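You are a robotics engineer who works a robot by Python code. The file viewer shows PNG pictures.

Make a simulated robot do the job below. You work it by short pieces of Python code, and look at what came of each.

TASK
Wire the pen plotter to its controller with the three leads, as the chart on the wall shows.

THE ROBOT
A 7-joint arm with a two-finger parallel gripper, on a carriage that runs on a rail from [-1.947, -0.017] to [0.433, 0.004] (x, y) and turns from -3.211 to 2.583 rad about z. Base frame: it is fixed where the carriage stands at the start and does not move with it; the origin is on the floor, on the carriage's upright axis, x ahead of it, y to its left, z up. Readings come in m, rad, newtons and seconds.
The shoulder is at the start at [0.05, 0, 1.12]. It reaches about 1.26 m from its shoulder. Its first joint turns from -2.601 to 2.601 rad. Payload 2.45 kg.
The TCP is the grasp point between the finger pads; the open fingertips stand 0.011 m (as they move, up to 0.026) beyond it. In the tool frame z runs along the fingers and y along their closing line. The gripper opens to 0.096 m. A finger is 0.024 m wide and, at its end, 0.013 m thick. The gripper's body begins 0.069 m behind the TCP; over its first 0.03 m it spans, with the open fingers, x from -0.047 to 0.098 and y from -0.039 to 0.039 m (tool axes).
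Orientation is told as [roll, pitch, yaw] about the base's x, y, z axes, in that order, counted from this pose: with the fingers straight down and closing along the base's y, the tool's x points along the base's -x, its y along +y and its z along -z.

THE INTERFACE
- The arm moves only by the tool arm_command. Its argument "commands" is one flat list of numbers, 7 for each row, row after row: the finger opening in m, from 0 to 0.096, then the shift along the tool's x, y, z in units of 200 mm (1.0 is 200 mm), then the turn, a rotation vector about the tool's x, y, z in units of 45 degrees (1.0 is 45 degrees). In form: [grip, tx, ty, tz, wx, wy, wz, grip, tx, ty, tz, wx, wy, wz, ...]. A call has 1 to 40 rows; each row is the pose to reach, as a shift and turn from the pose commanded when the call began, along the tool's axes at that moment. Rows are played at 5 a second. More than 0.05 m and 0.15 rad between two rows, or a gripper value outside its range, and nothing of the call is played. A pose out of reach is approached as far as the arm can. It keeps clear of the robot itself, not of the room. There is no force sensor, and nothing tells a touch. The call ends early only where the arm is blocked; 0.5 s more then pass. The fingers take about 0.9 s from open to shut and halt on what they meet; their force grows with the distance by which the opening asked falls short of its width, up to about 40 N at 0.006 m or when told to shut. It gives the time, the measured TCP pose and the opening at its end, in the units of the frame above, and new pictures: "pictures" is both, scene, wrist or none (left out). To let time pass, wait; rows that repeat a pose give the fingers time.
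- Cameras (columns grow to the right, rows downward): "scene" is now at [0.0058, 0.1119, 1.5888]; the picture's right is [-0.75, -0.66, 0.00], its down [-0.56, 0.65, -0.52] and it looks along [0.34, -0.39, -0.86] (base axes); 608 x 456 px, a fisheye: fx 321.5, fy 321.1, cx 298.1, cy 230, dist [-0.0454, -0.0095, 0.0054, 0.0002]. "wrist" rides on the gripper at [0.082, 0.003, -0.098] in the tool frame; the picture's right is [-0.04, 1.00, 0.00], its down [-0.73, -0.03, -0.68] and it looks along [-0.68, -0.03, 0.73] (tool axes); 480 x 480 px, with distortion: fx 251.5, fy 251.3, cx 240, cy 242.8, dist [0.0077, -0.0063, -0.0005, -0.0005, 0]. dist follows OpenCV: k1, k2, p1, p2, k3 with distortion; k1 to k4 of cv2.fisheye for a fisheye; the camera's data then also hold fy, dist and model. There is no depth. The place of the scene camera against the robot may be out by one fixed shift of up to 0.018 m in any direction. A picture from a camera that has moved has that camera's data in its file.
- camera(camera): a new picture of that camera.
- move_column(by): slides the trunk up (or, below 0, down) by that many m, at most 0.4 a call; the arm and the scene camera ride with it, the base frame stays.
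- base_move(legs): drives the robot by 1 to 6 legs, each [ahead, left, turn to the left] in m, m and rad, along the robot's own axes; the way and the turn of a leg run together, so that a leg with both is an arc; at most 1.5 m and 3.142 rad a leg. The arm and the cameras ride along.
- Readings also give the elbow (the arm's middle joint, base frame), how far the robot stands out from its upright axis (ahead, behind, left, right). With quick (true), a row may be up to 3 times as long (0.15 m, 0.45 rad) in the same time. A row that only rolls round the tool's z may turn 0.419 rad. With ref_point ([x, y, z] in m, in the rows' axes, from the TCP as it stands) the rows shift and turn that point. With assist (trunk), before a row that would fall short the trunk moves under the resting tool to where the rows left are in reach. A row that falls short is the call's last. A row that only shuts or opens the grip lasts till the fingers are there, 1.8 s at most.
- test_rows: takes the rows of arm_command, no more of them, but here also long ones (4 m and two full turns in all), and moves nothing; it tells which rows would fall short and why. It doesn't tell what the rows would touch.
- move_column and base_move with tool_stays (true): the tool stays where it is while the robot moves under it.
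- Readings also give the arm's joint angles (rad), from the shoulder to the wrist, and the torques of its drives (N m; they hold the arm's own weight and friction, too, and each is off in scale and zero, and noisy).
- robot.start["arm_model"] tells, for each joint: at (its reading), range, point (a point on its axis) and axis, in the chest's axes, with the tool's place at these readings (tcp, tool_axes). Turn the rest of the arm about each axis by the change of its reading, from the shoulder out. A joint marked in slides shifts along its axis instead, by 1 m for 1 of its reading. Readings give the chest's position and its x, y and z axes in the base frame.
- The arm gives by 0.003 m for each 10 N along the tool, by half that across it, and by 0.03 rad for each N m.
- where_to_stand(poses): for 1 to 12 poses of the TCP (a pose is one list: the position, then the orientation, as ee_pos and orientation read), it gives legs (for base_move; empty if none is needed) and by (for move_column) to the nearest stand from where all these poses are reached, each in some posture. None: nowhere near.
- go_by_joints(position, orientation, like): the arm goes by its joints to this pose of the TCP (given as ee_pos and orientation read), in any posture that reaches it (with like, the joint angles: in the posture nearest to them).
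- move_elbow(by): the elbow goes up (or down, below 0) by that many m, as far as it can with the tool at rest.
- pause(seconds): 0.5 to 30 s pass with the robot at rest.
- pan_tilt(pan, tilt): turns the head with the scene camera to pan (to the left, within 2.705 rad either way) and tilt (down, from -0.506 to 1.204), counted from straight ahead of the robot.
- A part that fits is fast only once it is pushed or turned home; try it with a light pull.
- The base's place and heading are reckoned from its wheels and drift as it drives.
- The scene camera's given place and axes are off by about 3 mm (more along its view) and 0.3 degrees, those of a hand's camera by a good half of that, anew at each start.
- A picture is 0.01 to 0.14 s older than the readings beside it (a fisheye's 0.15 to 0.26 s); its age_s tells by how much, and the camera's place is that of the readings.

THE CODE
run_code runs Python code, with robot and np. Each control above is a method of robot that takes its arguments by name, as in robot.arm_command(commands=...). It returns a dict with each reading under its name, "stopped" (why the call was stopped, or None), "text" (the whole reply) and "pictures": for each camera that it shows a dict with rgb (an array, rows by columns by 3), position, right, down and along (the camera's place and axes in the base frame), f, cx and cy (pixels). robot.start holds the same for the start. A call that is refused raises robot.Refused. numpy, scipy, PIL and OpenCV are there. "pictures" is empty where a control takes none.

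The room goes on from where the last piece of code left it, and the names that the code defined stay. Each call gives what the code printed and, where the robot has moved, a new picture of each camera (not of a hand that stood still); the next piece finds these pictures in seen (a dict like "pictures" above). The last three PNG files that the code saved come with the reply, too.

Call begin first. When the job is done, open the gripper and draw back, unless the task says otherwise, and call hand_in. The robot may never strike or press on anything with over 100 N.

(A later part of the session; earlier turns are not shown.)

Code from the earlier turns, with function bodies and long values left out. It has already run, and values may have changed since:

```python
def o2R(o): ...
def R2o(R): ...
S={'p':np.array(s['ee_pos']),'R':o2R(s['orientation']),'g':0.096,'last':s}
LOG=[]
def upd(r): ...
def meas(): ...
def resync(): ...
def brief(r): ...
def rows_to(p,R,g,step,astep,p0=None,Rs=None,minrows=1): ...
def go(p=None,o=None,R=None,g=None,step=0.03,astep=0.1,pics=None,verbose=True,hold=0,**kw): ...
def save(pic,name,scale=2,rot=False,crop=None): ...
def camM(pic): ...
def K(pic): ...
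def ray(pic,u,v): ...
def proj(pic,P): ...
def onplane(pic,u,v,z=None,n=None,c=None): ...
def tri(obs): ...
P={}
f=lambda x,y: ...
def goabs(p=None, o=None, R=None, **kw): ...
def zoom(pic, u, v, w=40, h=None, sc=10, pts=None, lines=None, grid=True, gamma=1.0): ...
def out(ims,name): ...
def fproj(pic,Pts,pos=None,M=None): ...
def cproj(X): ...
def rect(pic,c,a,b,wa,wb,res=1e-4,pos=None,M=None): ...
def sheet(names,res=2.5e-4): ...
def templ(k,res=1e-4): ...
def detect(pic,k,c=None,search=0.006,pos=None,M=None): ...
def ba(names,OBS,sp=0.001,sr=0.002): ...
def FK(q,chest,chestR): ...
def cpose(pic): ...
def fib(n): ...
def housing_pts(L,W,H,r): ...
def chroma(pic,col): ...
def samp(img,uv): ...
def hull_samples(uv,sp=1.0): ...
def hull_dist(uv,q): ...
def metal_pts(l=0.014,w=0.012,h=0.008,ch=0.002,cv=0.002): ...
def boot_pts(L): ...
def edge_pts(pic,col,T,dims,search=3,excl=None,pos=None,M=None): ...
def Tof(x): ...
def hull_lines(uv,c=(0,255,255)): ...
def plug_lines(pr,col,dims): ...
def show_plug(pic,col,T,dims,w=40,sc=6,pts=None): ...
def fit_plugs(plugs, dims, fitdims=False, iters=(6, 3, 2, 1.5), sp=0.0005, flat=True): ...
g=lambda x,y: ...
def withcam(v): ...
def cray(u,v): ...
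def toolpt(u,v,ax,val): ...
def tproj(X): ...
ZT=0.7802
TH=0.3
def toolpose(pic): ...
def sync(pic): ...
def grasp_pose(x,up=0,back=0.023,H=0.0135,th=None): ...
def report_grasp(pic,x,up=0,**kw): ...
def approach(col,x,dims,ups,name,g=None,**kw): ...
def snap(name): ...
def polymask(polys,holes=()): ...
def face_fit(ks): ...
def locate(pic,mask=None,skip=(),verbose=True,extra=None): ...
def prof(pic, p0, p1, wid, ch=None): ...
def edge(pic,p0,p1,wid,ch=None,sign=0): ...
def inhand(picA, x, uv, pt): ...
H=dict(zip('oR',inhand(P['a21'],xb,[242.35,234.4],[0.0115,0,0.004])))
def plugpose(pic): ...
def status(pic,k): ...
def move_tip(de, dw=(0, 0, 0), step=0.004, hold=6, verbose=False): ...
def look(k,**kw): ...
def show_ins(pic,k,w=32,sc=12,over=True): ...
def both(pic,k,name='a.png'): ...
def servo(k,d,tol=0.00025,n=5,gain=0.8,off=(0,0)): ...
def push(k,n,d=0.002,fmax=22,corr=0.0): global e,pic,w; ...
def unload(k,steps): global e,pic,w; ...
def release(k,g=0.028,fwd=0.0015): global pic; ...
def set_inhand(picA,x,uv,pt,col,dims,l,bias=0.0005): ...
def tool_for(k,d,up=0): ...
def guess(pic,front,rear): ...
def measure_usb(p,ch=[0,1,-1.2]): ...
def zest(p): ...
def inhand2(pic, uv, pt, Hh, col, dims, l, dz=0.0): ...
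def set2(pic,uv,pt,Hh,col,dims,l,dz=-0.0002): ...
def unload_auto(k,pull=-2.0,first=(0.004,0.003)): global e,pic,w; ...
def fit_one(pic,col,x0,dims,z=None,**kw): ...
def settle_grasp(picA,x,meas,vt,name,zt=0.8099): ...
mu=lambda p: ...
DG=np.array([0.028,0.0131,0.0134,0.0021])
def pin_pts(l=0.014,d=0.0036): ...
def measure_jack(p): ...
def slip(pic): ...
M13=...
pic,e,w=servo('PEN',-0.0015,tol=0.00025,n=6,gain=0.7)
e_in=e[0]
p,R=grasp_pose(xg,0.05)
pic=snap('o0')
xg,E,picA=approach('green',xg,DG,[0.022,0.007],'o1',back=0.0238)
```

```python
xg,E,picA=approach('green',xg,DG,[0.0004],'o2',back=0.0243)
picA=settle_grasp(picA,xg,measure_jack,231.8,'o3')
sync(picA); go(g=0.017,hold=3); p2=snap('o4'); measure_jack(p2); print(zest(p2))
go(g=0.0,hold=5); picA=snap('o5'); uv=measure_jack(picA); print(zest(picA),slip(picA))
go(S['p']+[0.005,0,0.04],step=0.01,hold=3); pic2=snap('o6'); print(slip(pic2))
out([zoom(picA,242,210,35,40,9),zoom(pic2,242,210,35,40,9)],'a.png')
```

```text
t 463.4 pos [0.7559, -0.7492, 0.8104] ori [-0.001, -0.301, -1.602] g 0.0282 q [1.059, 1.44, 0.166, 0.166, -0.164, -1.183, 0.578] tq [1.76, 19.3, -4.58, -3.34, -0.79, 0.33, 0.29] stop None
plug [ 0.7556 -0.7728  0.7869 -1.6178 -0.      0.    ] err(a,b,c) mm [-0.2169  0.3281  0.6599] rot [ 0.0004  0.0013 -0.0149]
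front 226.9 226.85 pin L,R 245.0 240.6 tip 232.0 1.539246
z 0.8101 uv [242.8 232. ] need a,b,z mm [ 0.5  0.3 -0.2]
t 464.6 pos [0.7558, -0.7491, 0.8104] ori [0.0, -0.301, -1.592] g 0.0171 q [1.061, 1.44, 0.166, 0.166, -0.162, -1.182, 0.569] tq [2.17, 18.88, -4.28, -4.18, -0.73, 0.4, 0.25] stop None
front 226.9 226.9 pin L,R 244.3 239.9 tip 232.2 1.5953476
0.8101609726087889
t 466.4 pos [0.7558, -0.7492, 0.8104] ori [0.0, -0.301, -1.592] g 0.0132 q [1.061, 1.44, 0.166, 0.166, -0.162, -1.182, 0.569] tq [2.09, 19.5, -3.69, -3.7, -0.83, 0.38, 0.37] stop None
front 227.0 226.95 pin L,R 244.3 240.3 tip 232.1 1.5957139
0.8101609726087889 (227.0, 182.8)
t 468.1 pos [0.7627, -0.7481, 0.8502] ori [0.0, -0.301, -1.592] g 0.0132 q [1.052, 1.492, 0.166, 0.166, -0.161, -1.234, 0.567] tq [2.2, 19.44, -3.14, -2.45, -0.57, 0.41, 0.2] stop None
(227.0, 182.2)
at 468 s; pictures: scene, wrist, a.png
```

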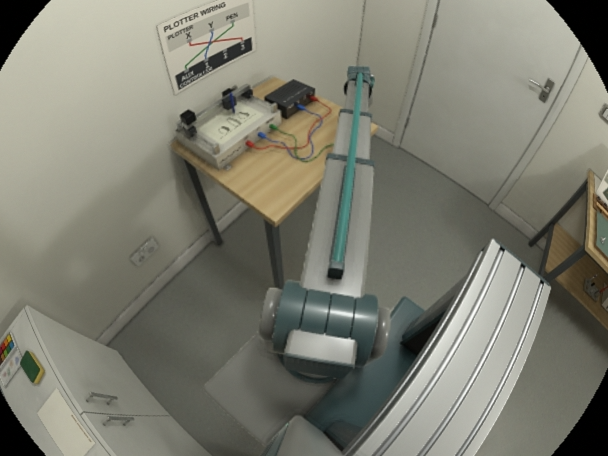

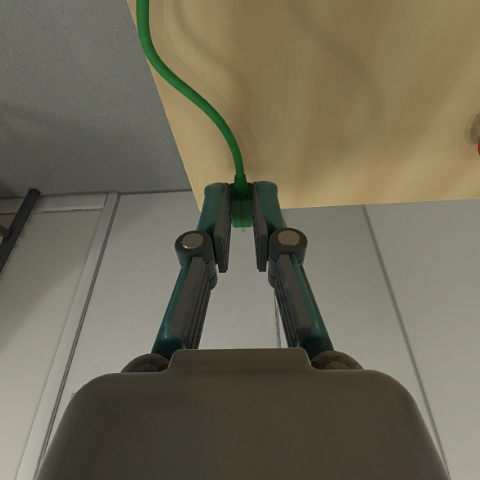

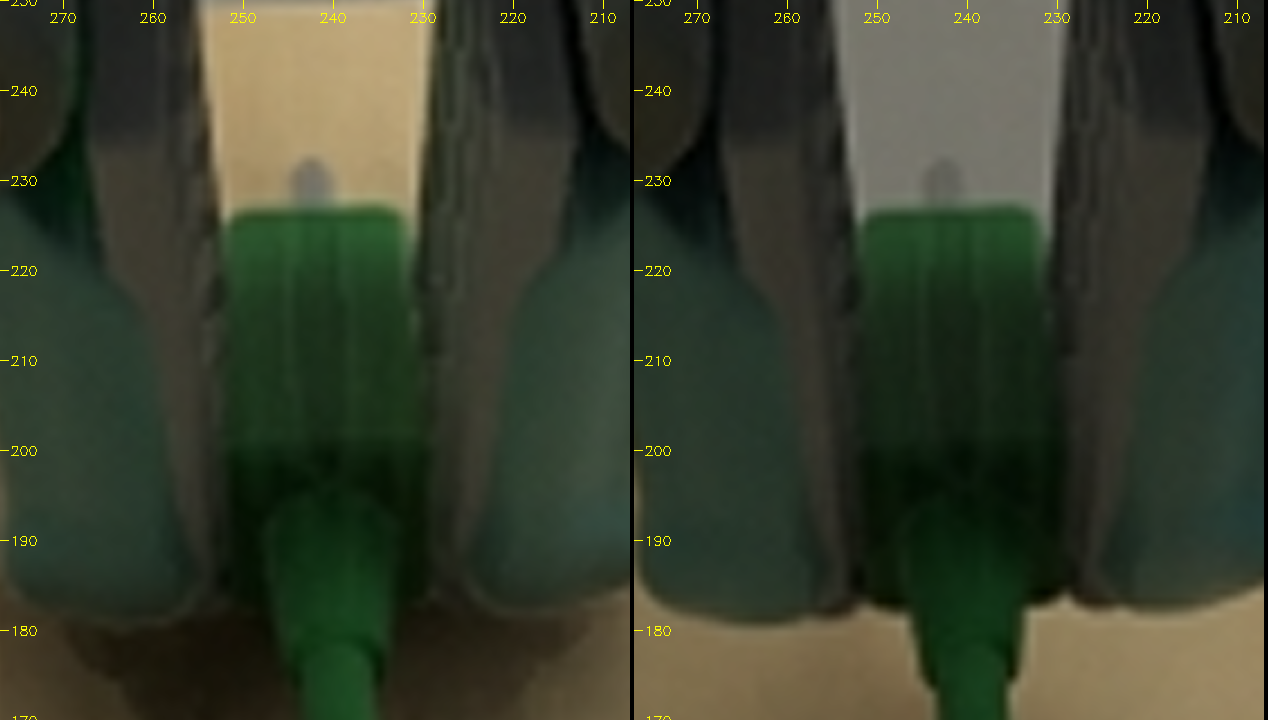

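```python
set2(picA,(242.4,232.4),[0.014,0,0.001],0.0135,'green',DG,0.014,dz=0.0001); H['loc']=dict(mask=M13)
sync(pic2)
go([0.82,-0.73,0.90],[0,-TH,-1.15],step=0.015,astep=0.06)
go([0.89,-0.68,0.905],[0,-TH,-0.5],step=0.015,astep=0.06)
go([0.94,-0.635,0.89],[0,-TH,-0.03],step=0.012,astep=0.06)
p,R=tool_for('AUX',-0.018,0.004); go(p,R=R,step=0.012,astep=0.06,hold=5)
pic,e,w=look('AUX',verbose=True); print(slip(pic)); save(pic,'b.png',rot=True); both(pic,'AUX')
```

```text
in tool [-0.0162 -0.      0.0292]
t 470.3 pos [0.8205, -0.7309, 0.8983] ori [-0.006, -0.302, -1.151] g 0.0132 q [1.012, 1.553, 0.166, 0.166, -0.047, -1.255, 0.143] tq [1.96, 19.88, -0.76, -0.81, -0.57, 0.49, 0.32] stop None
t 472.9 pos [0.8893, -0.6795, 0.9041] ori [0.0, -0.299, -0.506] g 0.0132 q [0.953, 1.559, 0.168, 0.168, 0.133, -1.292, -0.473] tq [1.96, 19.31, -0.23, -0.8, -0.35, 0.41, 0.29] stop None
t 475.0 pos [0.939, -0.6347, 0.8878] ori [-0.003, -0.295, -0.037] g 0.0132 q [0.899, 1.539, 0.173, 0.173, 0.229, -1.346, -0.897] tq [1.61, 19.58, -0.58, -0.68, -0.09, 0.18, 0.3] stop None
t 477.0 pos [0.9501, -0.6341, 0.8371] ori [-0.004, -0.296, 0.008] g 0.0132 q [0.89, 1.477, 0.18, 0.18, 0.239, -1.299, -0.948] tq [1.99, 20.36, -2.8, -2.96, -0.46, 0.35, 0.32] stop None
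  loc ['lP', 'lE', 'lN', 'lU', 'lXx', 'l2', 'l3', 'AUX', '2'] rms px 0.03 d [-0.06 -0.44 -0.7   0.22  0.19 -0.99]
  tip (in,left,up) mm [-18.97  -1.1    2.23] rot mrad [-1.2  3.4 -3.4]
(227.1, 182.2)
at 477 s; pictures: scene, wrist, b.png, a.png
```

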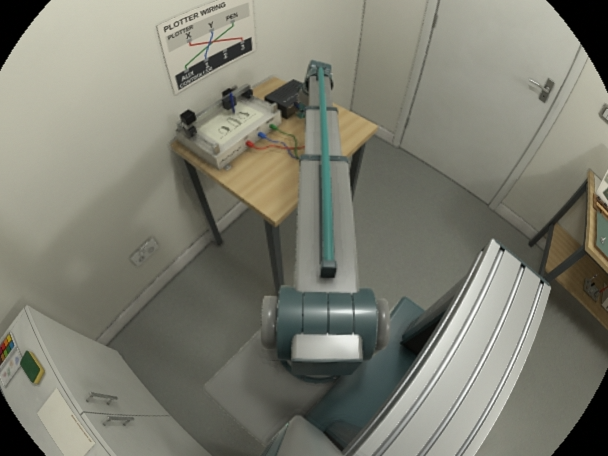

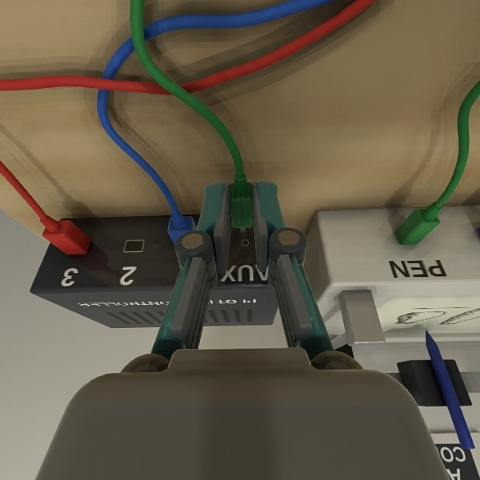

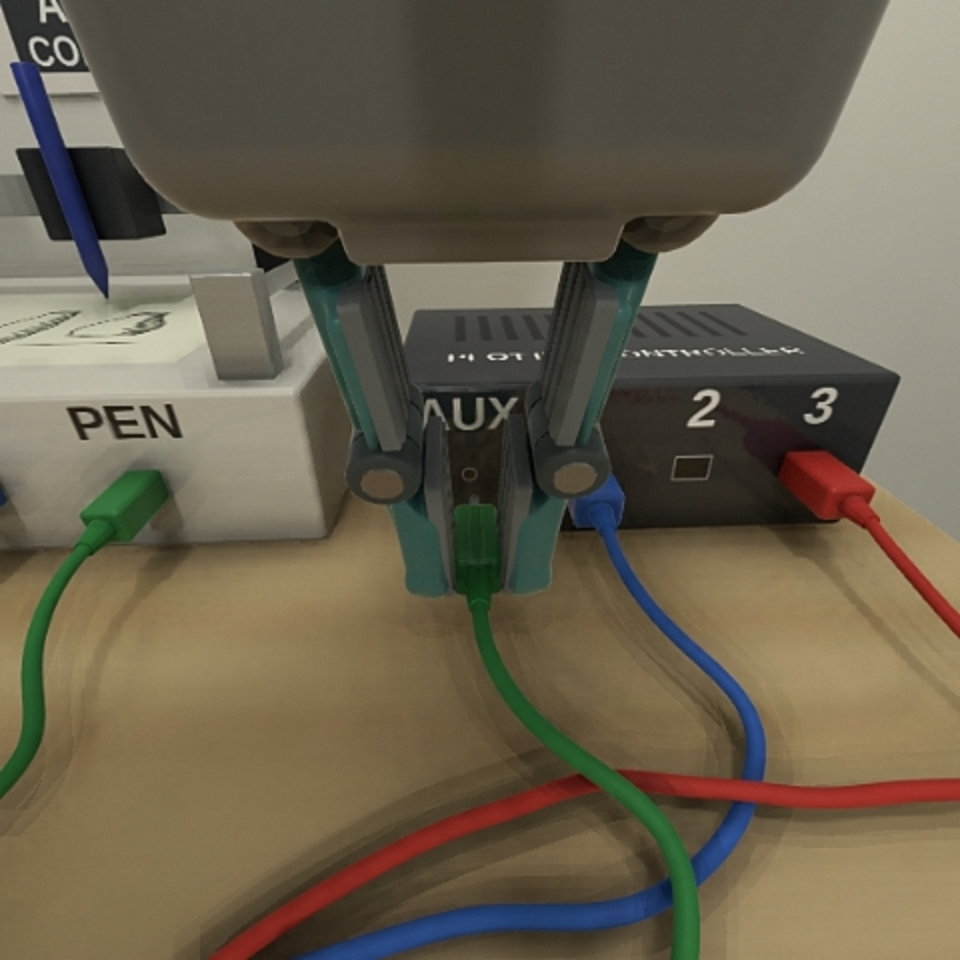

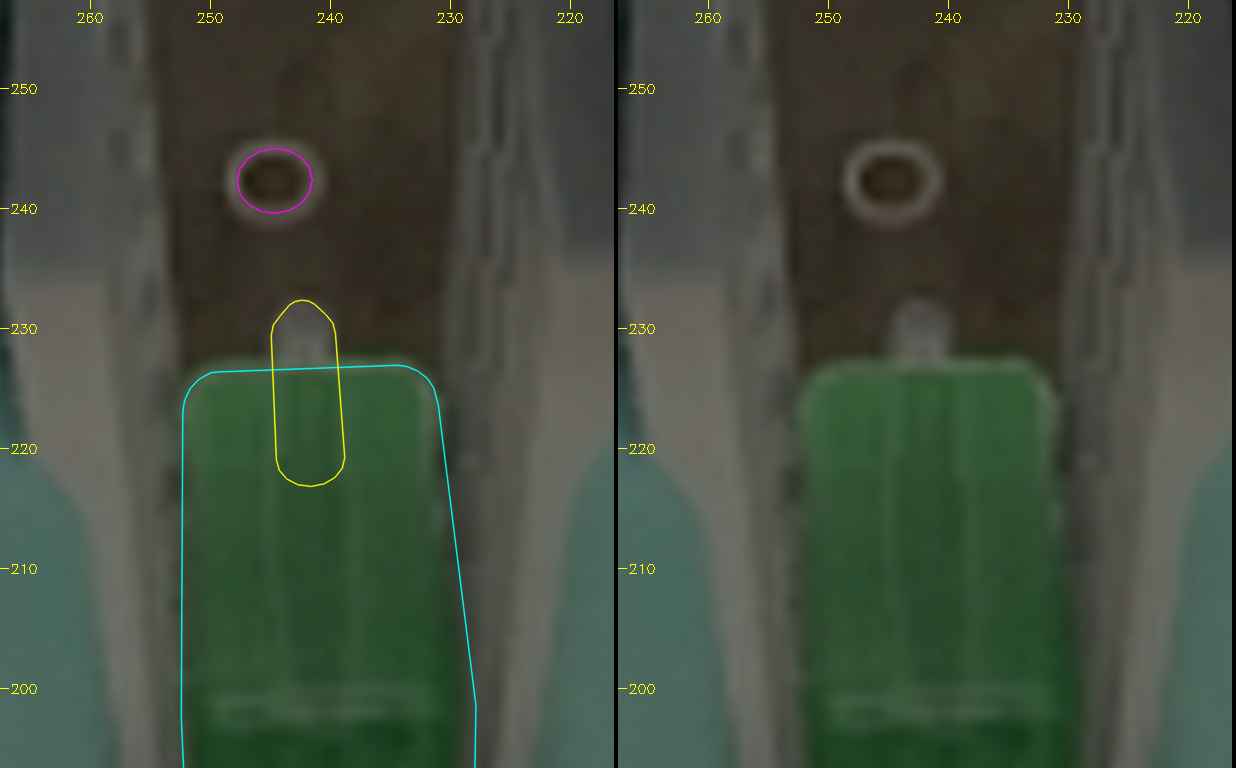

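```python
move_tip(np.array([-0.007,0,0])-e,-w+[0,-0.011,0]); pic,e,w=look('AUX',verbose=True)
move_tip((np.array([-0.0035,0,0])-e)*[1,0.6,0.6]); pic,e,w=look('AUX',verbose=True)
pic,e,w=servo('AUX',-0.0015,tol=0.0004,n=6,gain=0.6)
TQ0=np.array([2.0,20.5,-3.0,-2.9,-0.35,0.32,0.3]); print(S['last']['joint torques'])
if abs(e[1])<0.0007 and abs(e[2])<0.0007:
    push('AUX',4,d=0.0015,fmax=4.5,corr=0.3)
both(pic,'AUX')
```

```text
loc ['lP', 'lE', 'lN', 'lU', 'l2', 'l3', '2'] rms px 0.04 d [-0.19  0.14 -0.3  -0.73  0.05  0.02]
  tip (in,left,up) mm [-6.82 -0.12  0.69] rot mrad [  3.3 -13.6  -3.5]
  loc ['lP', 'lE', 'lN', 'lU', 'l2', 'l3', '2'] rms px 0.05 d [ 0.   -1.11  0.25 -1.29 -0.25 -0.76]
  tip (in,left,up) mm [-3.22  0.25 -0.38] rot mrad [  3.4 -14.3  -3.3]
  tip (in,left,up) mm [-3.22  0.25 -0.38] rot mrad [  3.4 -14.3  -3.3]
  tip (in,left,up) mm [-1.78  0.11 -0.42] rot mrad [  3.3 -13.6  -3.3]
[2.2, 20.31, -3.29, -2.94, -0.2, 0.26, 0.25]
  tip (in,left,up) mm [-1.78  0.11 -0.42] rot mrad [  3.3 -13.6  -3.3]
  tip (in,left,up) mm [-1.8   0.1  -0.43] rot mrad [  3.3 -13.6  -3.3]
   adv -0.02  F~0.3 (227.2, 182.4) [ 2.28 20.22 -3.33 -2.18 -0.32  0.38  0.15] 0.0132
  tip (in,left,up) mm [ 0.55  0.53 -0.45] rot mrad [  3.5 -13.4  -3. ]
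   adv 2.35  F~0.1 (227.1, 182.5) [ 1.86 20.41 -2.74 -3.14 -0.36  0.3   0.31] 0.0132
  tip (in,left,up) mm [ 2.42 -0.03 -0.3 ] rot mrad [  3.3 -14.3  -3.3]
   adv 1.87  F~0.2 (227.2, 182.5) [ 2.11 20.36 -2.71 -2.46 -0.32  0.34  0.28] 0.0132
  tip (in,left,up) mm [ 3.37 -0.07 -0.24] rot mrad [ 3.9 -7.9 -2.4]
   adv 0.95  F~3.2 (227.1, 182.5) [ 1.02 22.64 -1.94 -2.03  0.06  0.94  0.35] 0.0132
at 489 s; pictures: scene, wrist, a.png
```

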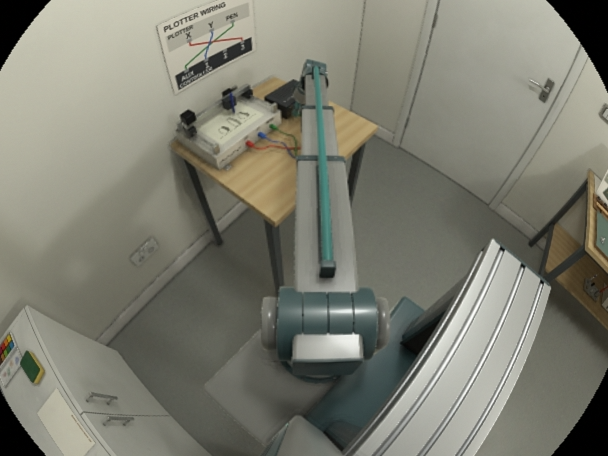

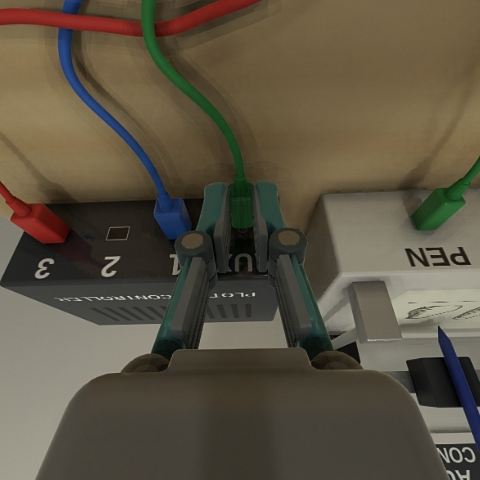

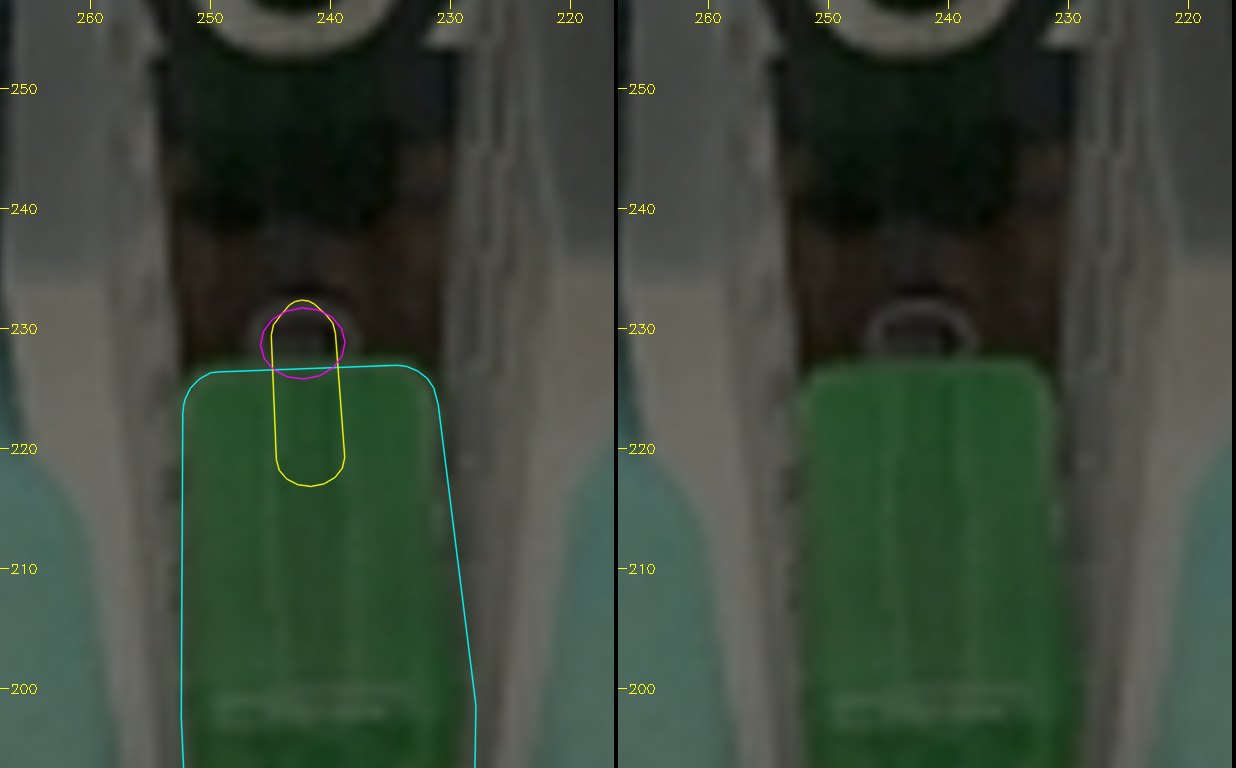

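```python
push('AUX',12,fmax=15)
both(pic,'AUX')
```

```text
tip (in,left,up) mm [ 3.37 -0.07 -0.24] rot mrad [ 3.9 -7.9 -2.4]
  tip (in,left,up) mm [ 4.35 -0.08 -0.31] rot mrad [ 3.7 -8.7 -2.4]
   adv 0.98  F~4.3 (227.1, 182.5) [ 1.05 21.63 -0.43 -0.44  0.24  1.13  0.35] 0.0132
  tip (in,left,up) mm [ 7.24 -0.1  -0.21] rot mrad [ 4.6 -8.2 -1.6]
   adv 2.88  F~4.1 (227.2, 182.6) [ 1.53 23.44 -0.33 -1.15  0.07  1.19  0.22] 0.0132
  tip (in,left,up) mm [ 7.79 -0.09 -0.27] rot mrad [ 5.9 -4.7 -0.2]
   adv 0.55  F~6.5 (227.1, 182.6) [ 1.25 23.66  0.6   0.5   0.32  1.68  0.35] 0.0132
  tip (in,left,up) mm [ 8.44 -0.13 -0.28] rot mrad [ 4.7 -5.2 -1.5]
   adv 0.65  F~7.6 (227.0, 182.6) [-0.71 24.25  0.33  0.28  0.72  1.74  0.3 ] 0.0132
  tip (in,left,up) mm [ 9.4  -0.12 -0.31] rot mrad [ 2.8 -3.1 -3.6]
   adv 0.96  F~8.6 (227.2, 182.6) [-2.9  22.47  1.44  1.31  1.16  1.68  0.3 ] 0.0132
  tip (in,left,up) mm [10.22 -0.12 -0.26] rot mrad [ 5.1 -1.9 -1.4]
   adv 0.82  F~12.1 (227.3, 182.5) [-3.36 23.98  3.8   3.77  1.31  2.62  0.24] 0.0132
  tip (in,left,up) mm [13.77 -0.18 -0.29] rot mrad [ 5.6 -3.4 -0.2]
   adv 3.55  F~9.2 (227.2, 182.6) [-1.33 23.24  3.42  1.81  0.89  2.09  0.19] 0.0132
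  tip (in,left,up) mm [14.24 -0.2  -0.31] rot mrad [ 4.9 -1.2 -1.6]
   adv 0.47  F~12.1 (227.2, 182.6) [-3.28 24.11  2.39  3.04  1.56  2.42  0.24] 0.0132
  tip (in,left,up) mm [14.21 -0.18 -0.32] rot mrad [ 5.1  1.8 -1.9]
   adv -0.02  F~14.6 (227.1, 182.5) [-4.75 24.83  4.84  4.71  1.93  2.88  0.25] 0.0132
  tip (in,left,up) mm [14.2  -0.16 -0.34] rot mrad [ 5.9  7.8 -2.1]
   adv -0.01  F~20.1 (227.0, 182.5) [-8.09 25.79  8.13  7.37  2.61  3.99  0.4 ] 0.0132
at 507 s; pictures: scene, wrist, a.png
```

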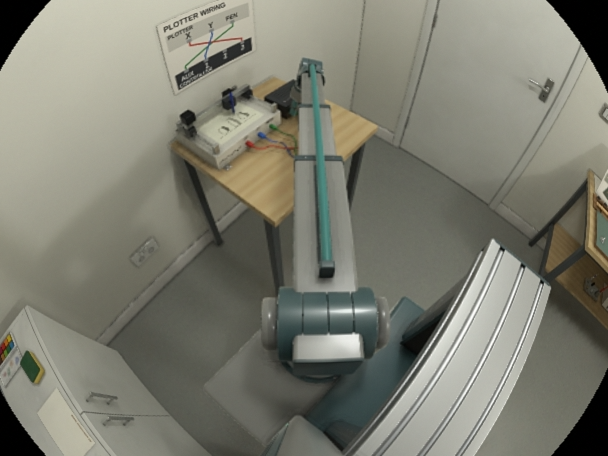

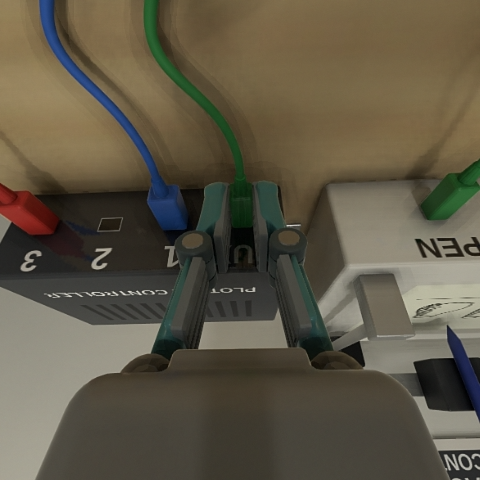

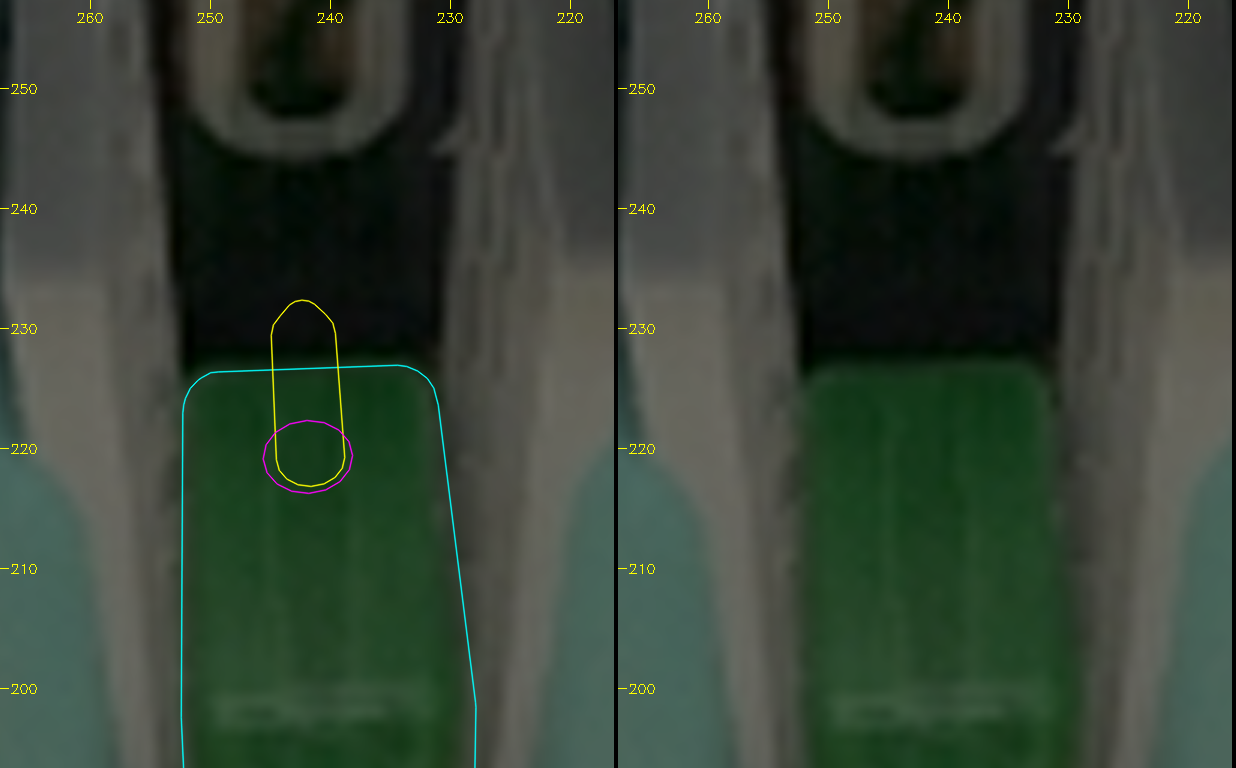

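```python
e_in=e[0]; unload_auto('AUX')
if e[0]>e_in-0.0004:
    release('AUX',g=0.023); LOG.append(('AUX',dict(H)))
    go([0.96,-0.66,0.93],[0,-0.1,0]); go(g=0.096,hold=3)
    go([1.02,-0.69,0.93],[0,0.0,0],hold=3); pa=snap('f1')
    go([0.97,-0.58,0.96],[0,0,0]); go([1.01,-0.455,0.95],[0,0.0,0],hold=3); pb=snap('f2')
    out(np.vstack([zoom(pa,235,110,120,50,5,grid=False,gamma=0.75),zoom(pb,240,110,120,50,5,grid=False)]),'a.png')
```

```text
tip (in,left,up) mm [14.23 -0.2  -0.27] rot mrad [ 3.6  0.5 -3.4]
   Fsigned 12.5 (227.1, 182.6) [-4.71 24.02  3.02  2.5   1.67  2.47  0.27]
  tip (in,left,up) mm [14.16 -0.18 -0.26] rot mrad [ 3.1 -6.2 -2.1]
   Fsigned 5.7 (227.2, 182.6) [ 0.03 22.09 -0.16 -0.16  0.51  1.39  0.25]
  tip (in,left,up) mm [14.24 -0.21 -0.22] rot mrad [  2.5 -10.7  -2.1]
   Fsigned 3.5 (227.2, 182.6) [ 0.33 22.11 -2.05 -1.85  0.29  0.83  0.22]
  tip (in,left,up) mm [14.2  -0.17 -0.24] rot mrad [ 2.8 -7.2 -1.5]
   Fsigned 2.0 (227.1, 182.6) [ 2.62 23.12 -2.48 -2.58 -0.14  0.78  0.22]
  tip (in,left,up) mm [14.2  -0.17 -0.24] rot mrad [ 4.  -8.2 -0.2]
   Fsigned 0.1 (227.3, 182.6) [ 3.93 22.18 -1.62 -2.33 -0.64  0.68  0.33]
  tip (in,left,up) mm [14.2  -0.21 -0.2 ] rot mrad [  2.4 -12.9  -1. ]
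   Fsigned -3.4 (227.2, 182.6) [ 4.87 21.37 -5.22 -4.78 -1.03 -0.1   0.37]
t 521.6 pos [0.9821, -0.6339, 0.8337] ori [0.001, -0.309, 0.009] g 0.0228 q [0.862, 1.477, 0.188, 0.188, 0.246, -1.283, -0.923] tq [2.49, 20.79, -3.41, -3.29, -0.38, 0.31, 0.25] stop None
t 523.2 pos [0.9713, -0.6327, 0.8643] ori [-0.001, -0.309, 0.009] g 0.0228 q [0.871, 1.511, 0.183, 0.183, 0.246, -1.319, -0.923] tq [1.96, 20.38, -1.8, -2.43, -0.42, 0.19, 0.22] stop None
t 524.1 pos [0.9506, -0.6327, 0.885] ori [-0.001, -0.309, 0.009] g 0.0228 q [0.892, 1.536, 0.176, 0.176, 0.248, -1.347, -0.937] tq [2.15, 20.03, -0.49, -1.84, -0.39, 0.15, 0.23] stop None
t 525.3 pos [0.9593, -0.6591, 0.9308] ori [0.001, -0.098, -0.001] g 0.0228 q [0.864, 1.6, 0.202, 0.202, 0.077, -1.538, -0.869] tq [1.85, 21.32, 0.31, 0.09, -0.6, 0.05, 0.32] stop None
t 527.1 pos [0.9592, -0.659, 0.9306] ori [0.001, -0.098, -0.003] g 0.0958 q [0.864, 1.6, 0.202, 0.202, 0.077, -1.538, -0.869] tq [2.03, 20.54, 1.15, -0.07, -0.53, 0.16, 0.28] stop None
t 528.4 pos [1.0184, -0.6901, 0.9295] ori [-0.004, -0.003, 0.001] g 0.0958 q [0.819, 1.599, 0.241, 0.241, 0.002, -1.595, -0.824] tq [1.7, 22.77, 0.6, -0.84, -0.6, 0.15, 0.28] stop None
t 530.0 pos [0.9712, -0.5806, 0.9598] ori [-0.005, -0.005, 0.001] g 0.0958 q [0.771, 1.639, 0.185, 0.185, 0.002, -1.634, -0.775] tq [1.82, 19.93, 2.38, 0.83, -0.55, -0.06, 0.3] stop None
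t 531.6 pos [1.0086, -0.4531, 0.9499] ori [-0.005, -0.005, 0.001] g 0.0958 q [0.621, 1.632, 0.159, 0.159, 0.0, -1.627, -0.625] tq [2.53, 18.57, 2.36, 0.66, -0.59, -0.2, 0.2] stop None
at 532 s; pictures: scene, wrist, a.png
```

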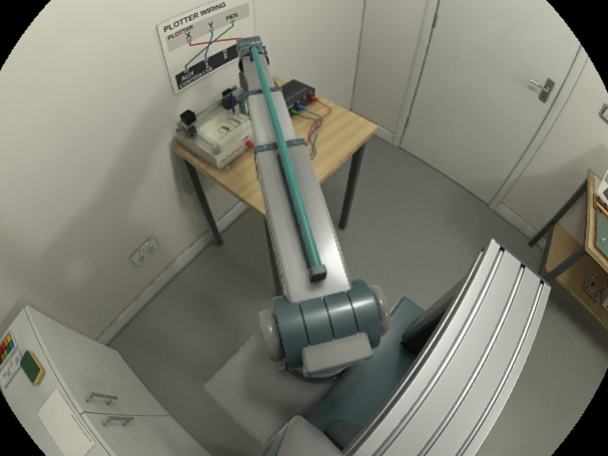

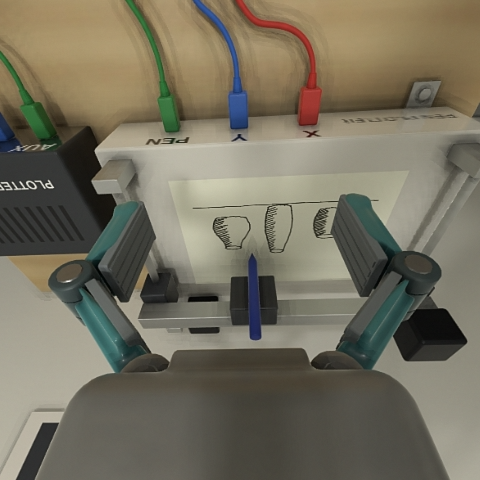

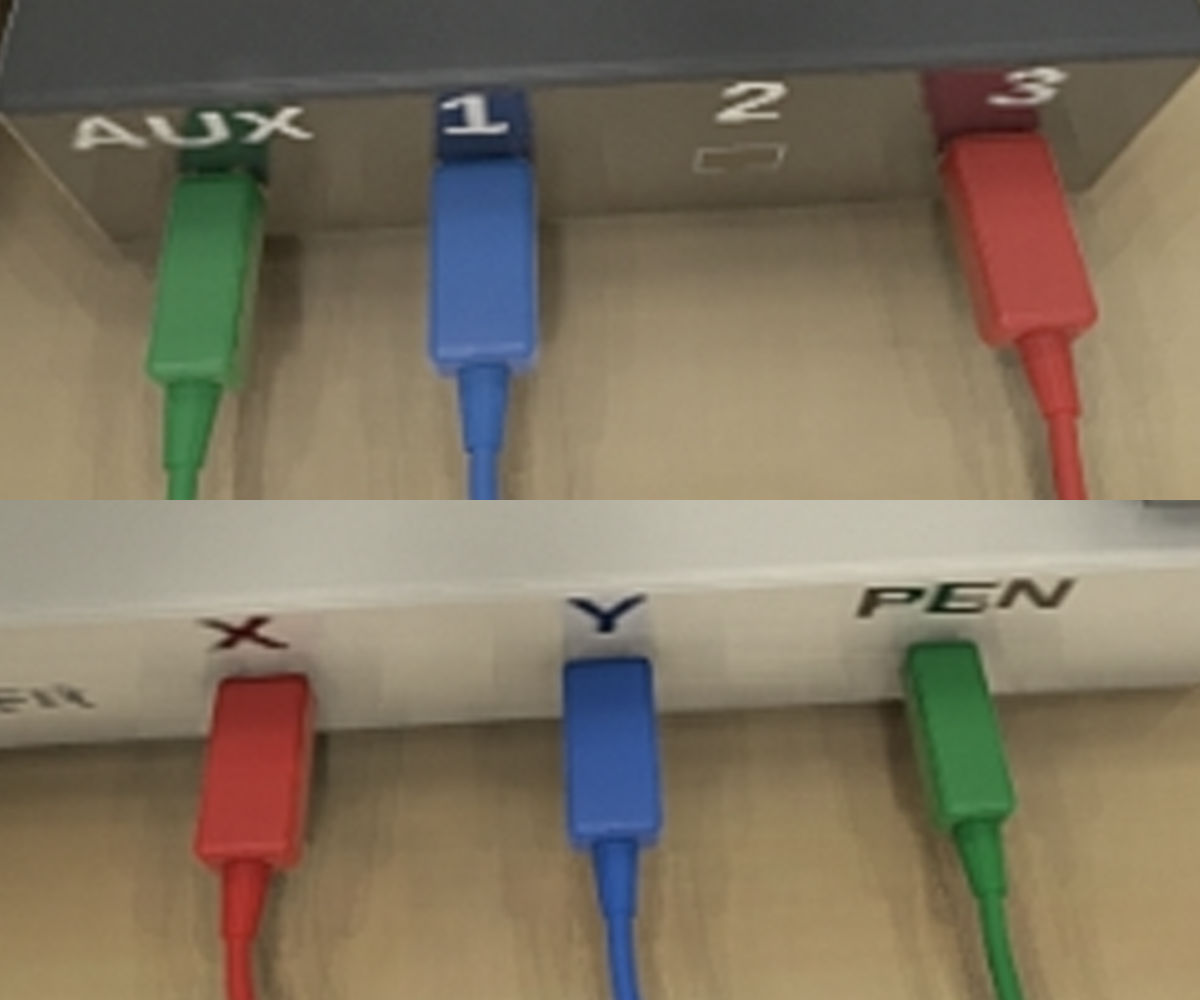

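```python
go([0.90,-0.50,1.05],[0,-0.1,0]); go([0.76,-0.54,1.15],[0,-0.38,0],hold=3)
upd(robot.pause(seconds=3)); pic=snap('final'); save(pic,'a.png',scale=2.5,rot=True)
sc=robot.camera(camera='scene')['pictures']['scene']; save(sc,'b.png',scale=4,crop=(140,0,400,230))
```

```text
t 533.4 pos [0.9008, -0.4978, 1.0486] ori [-0.005, -0.104, 0.0] g 0.0958 q [0.78, 1.772, 0.131, 0.131, 0.072, -1.696, -0.775] tq [2.67, 17.61, 6.27, 3.09, -0.47, 0.11, 0.29] stop None
t 535.4 pos [0.7622, -0.5389, 1.1479] ori [0.0, -0.381, 0.002] g 0.0958 q [1.056, 1.923, 0.101, 0.101, 0.335, -1.723, -0.977] tq [1.78, 15.7, 10.3, 6.12, -0.38, 0.35, 0.35] stop None
at 538 s; pictures: scene, wrist, a.png, b.png
```

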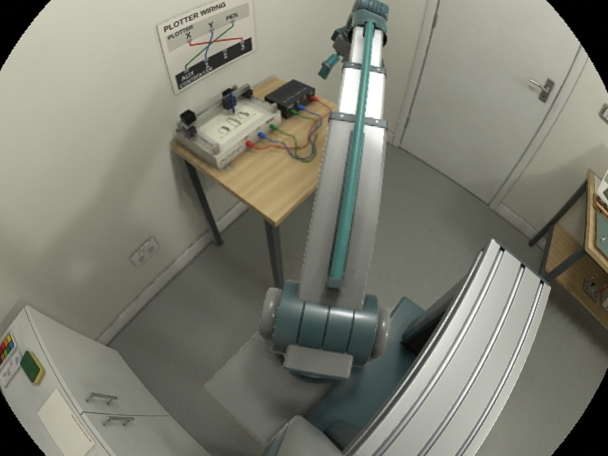

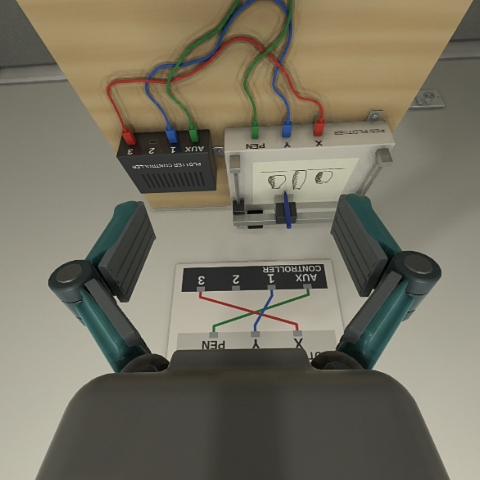

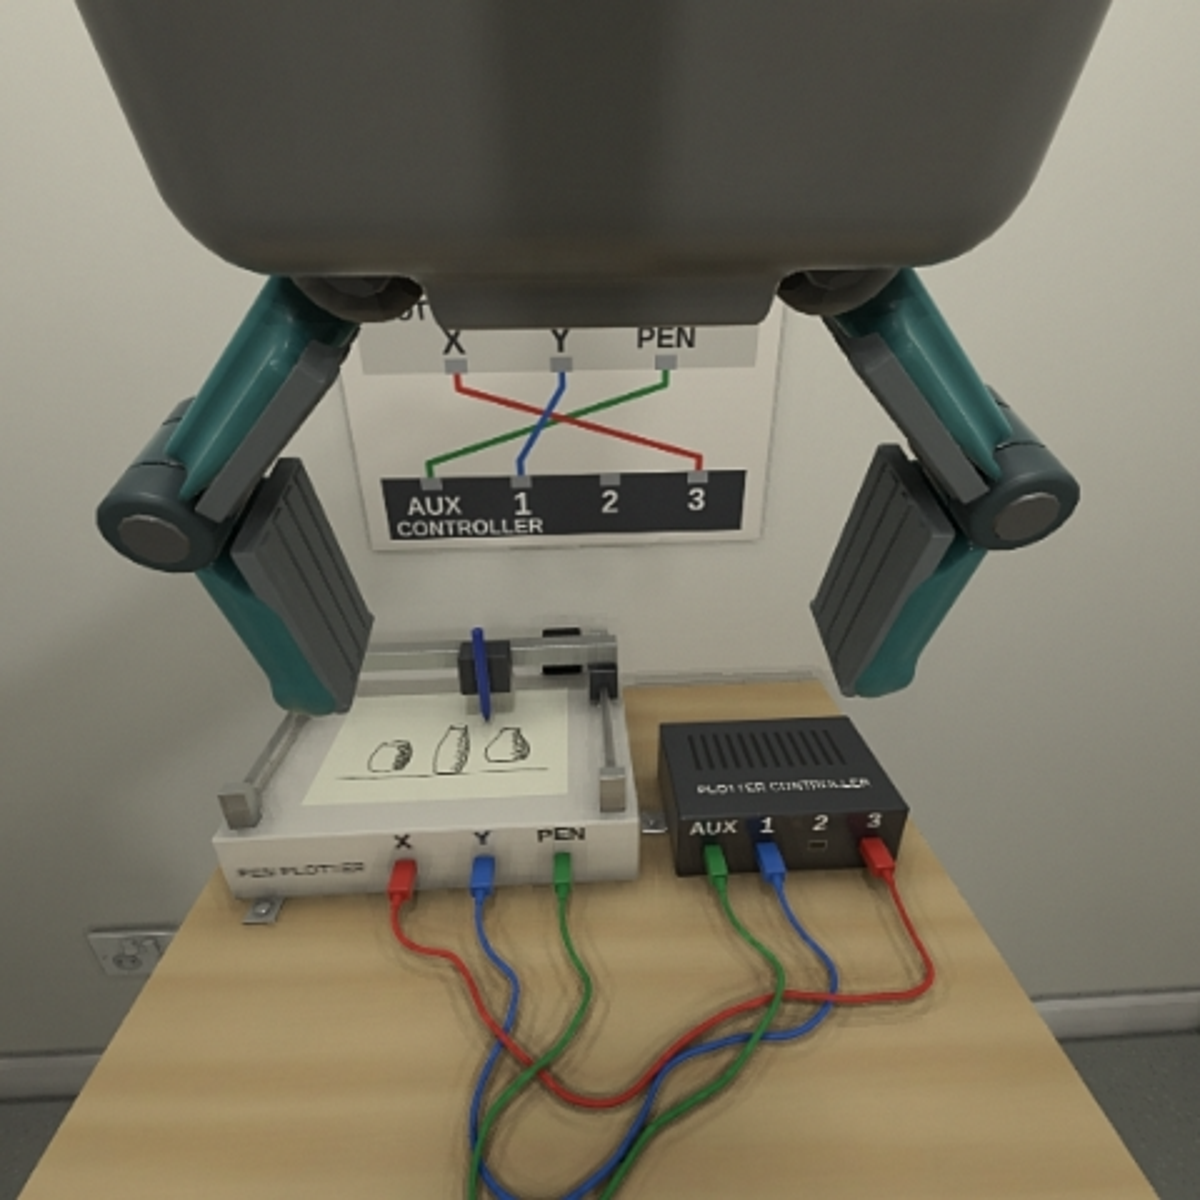

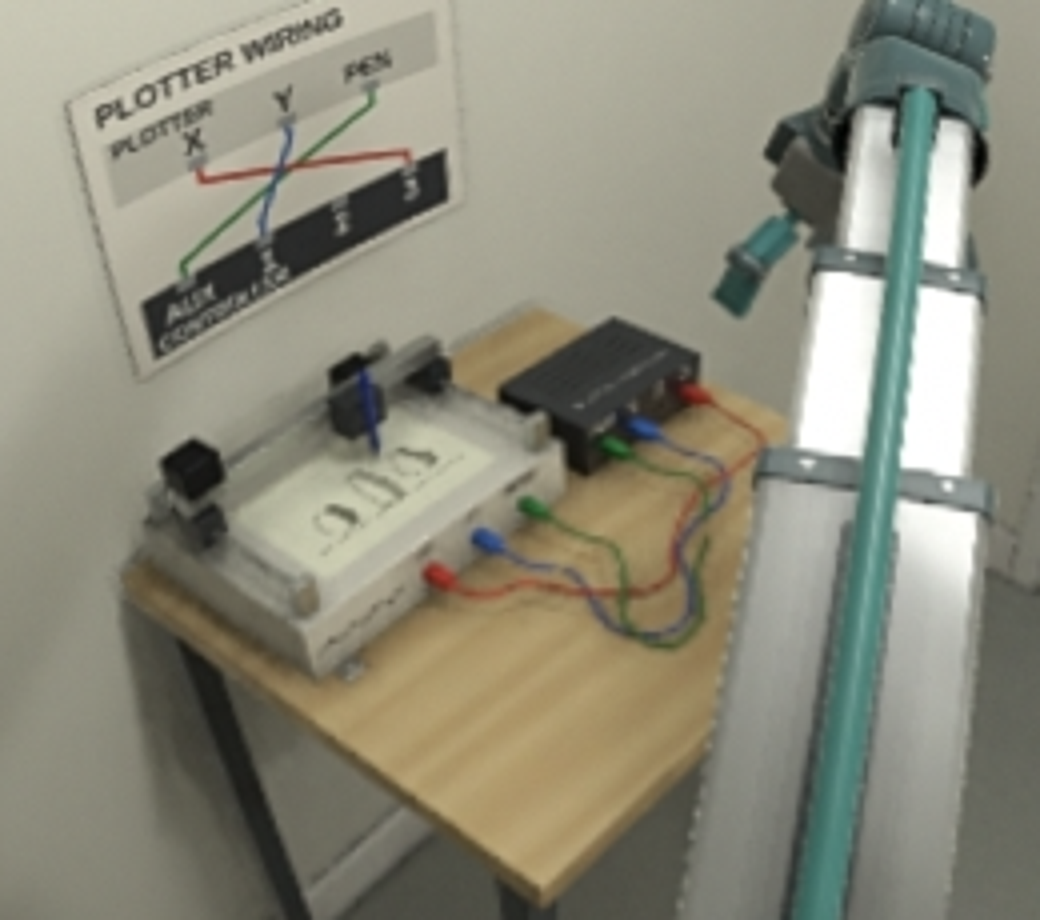

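Request:
hand_in()

```text
Handed in.
```

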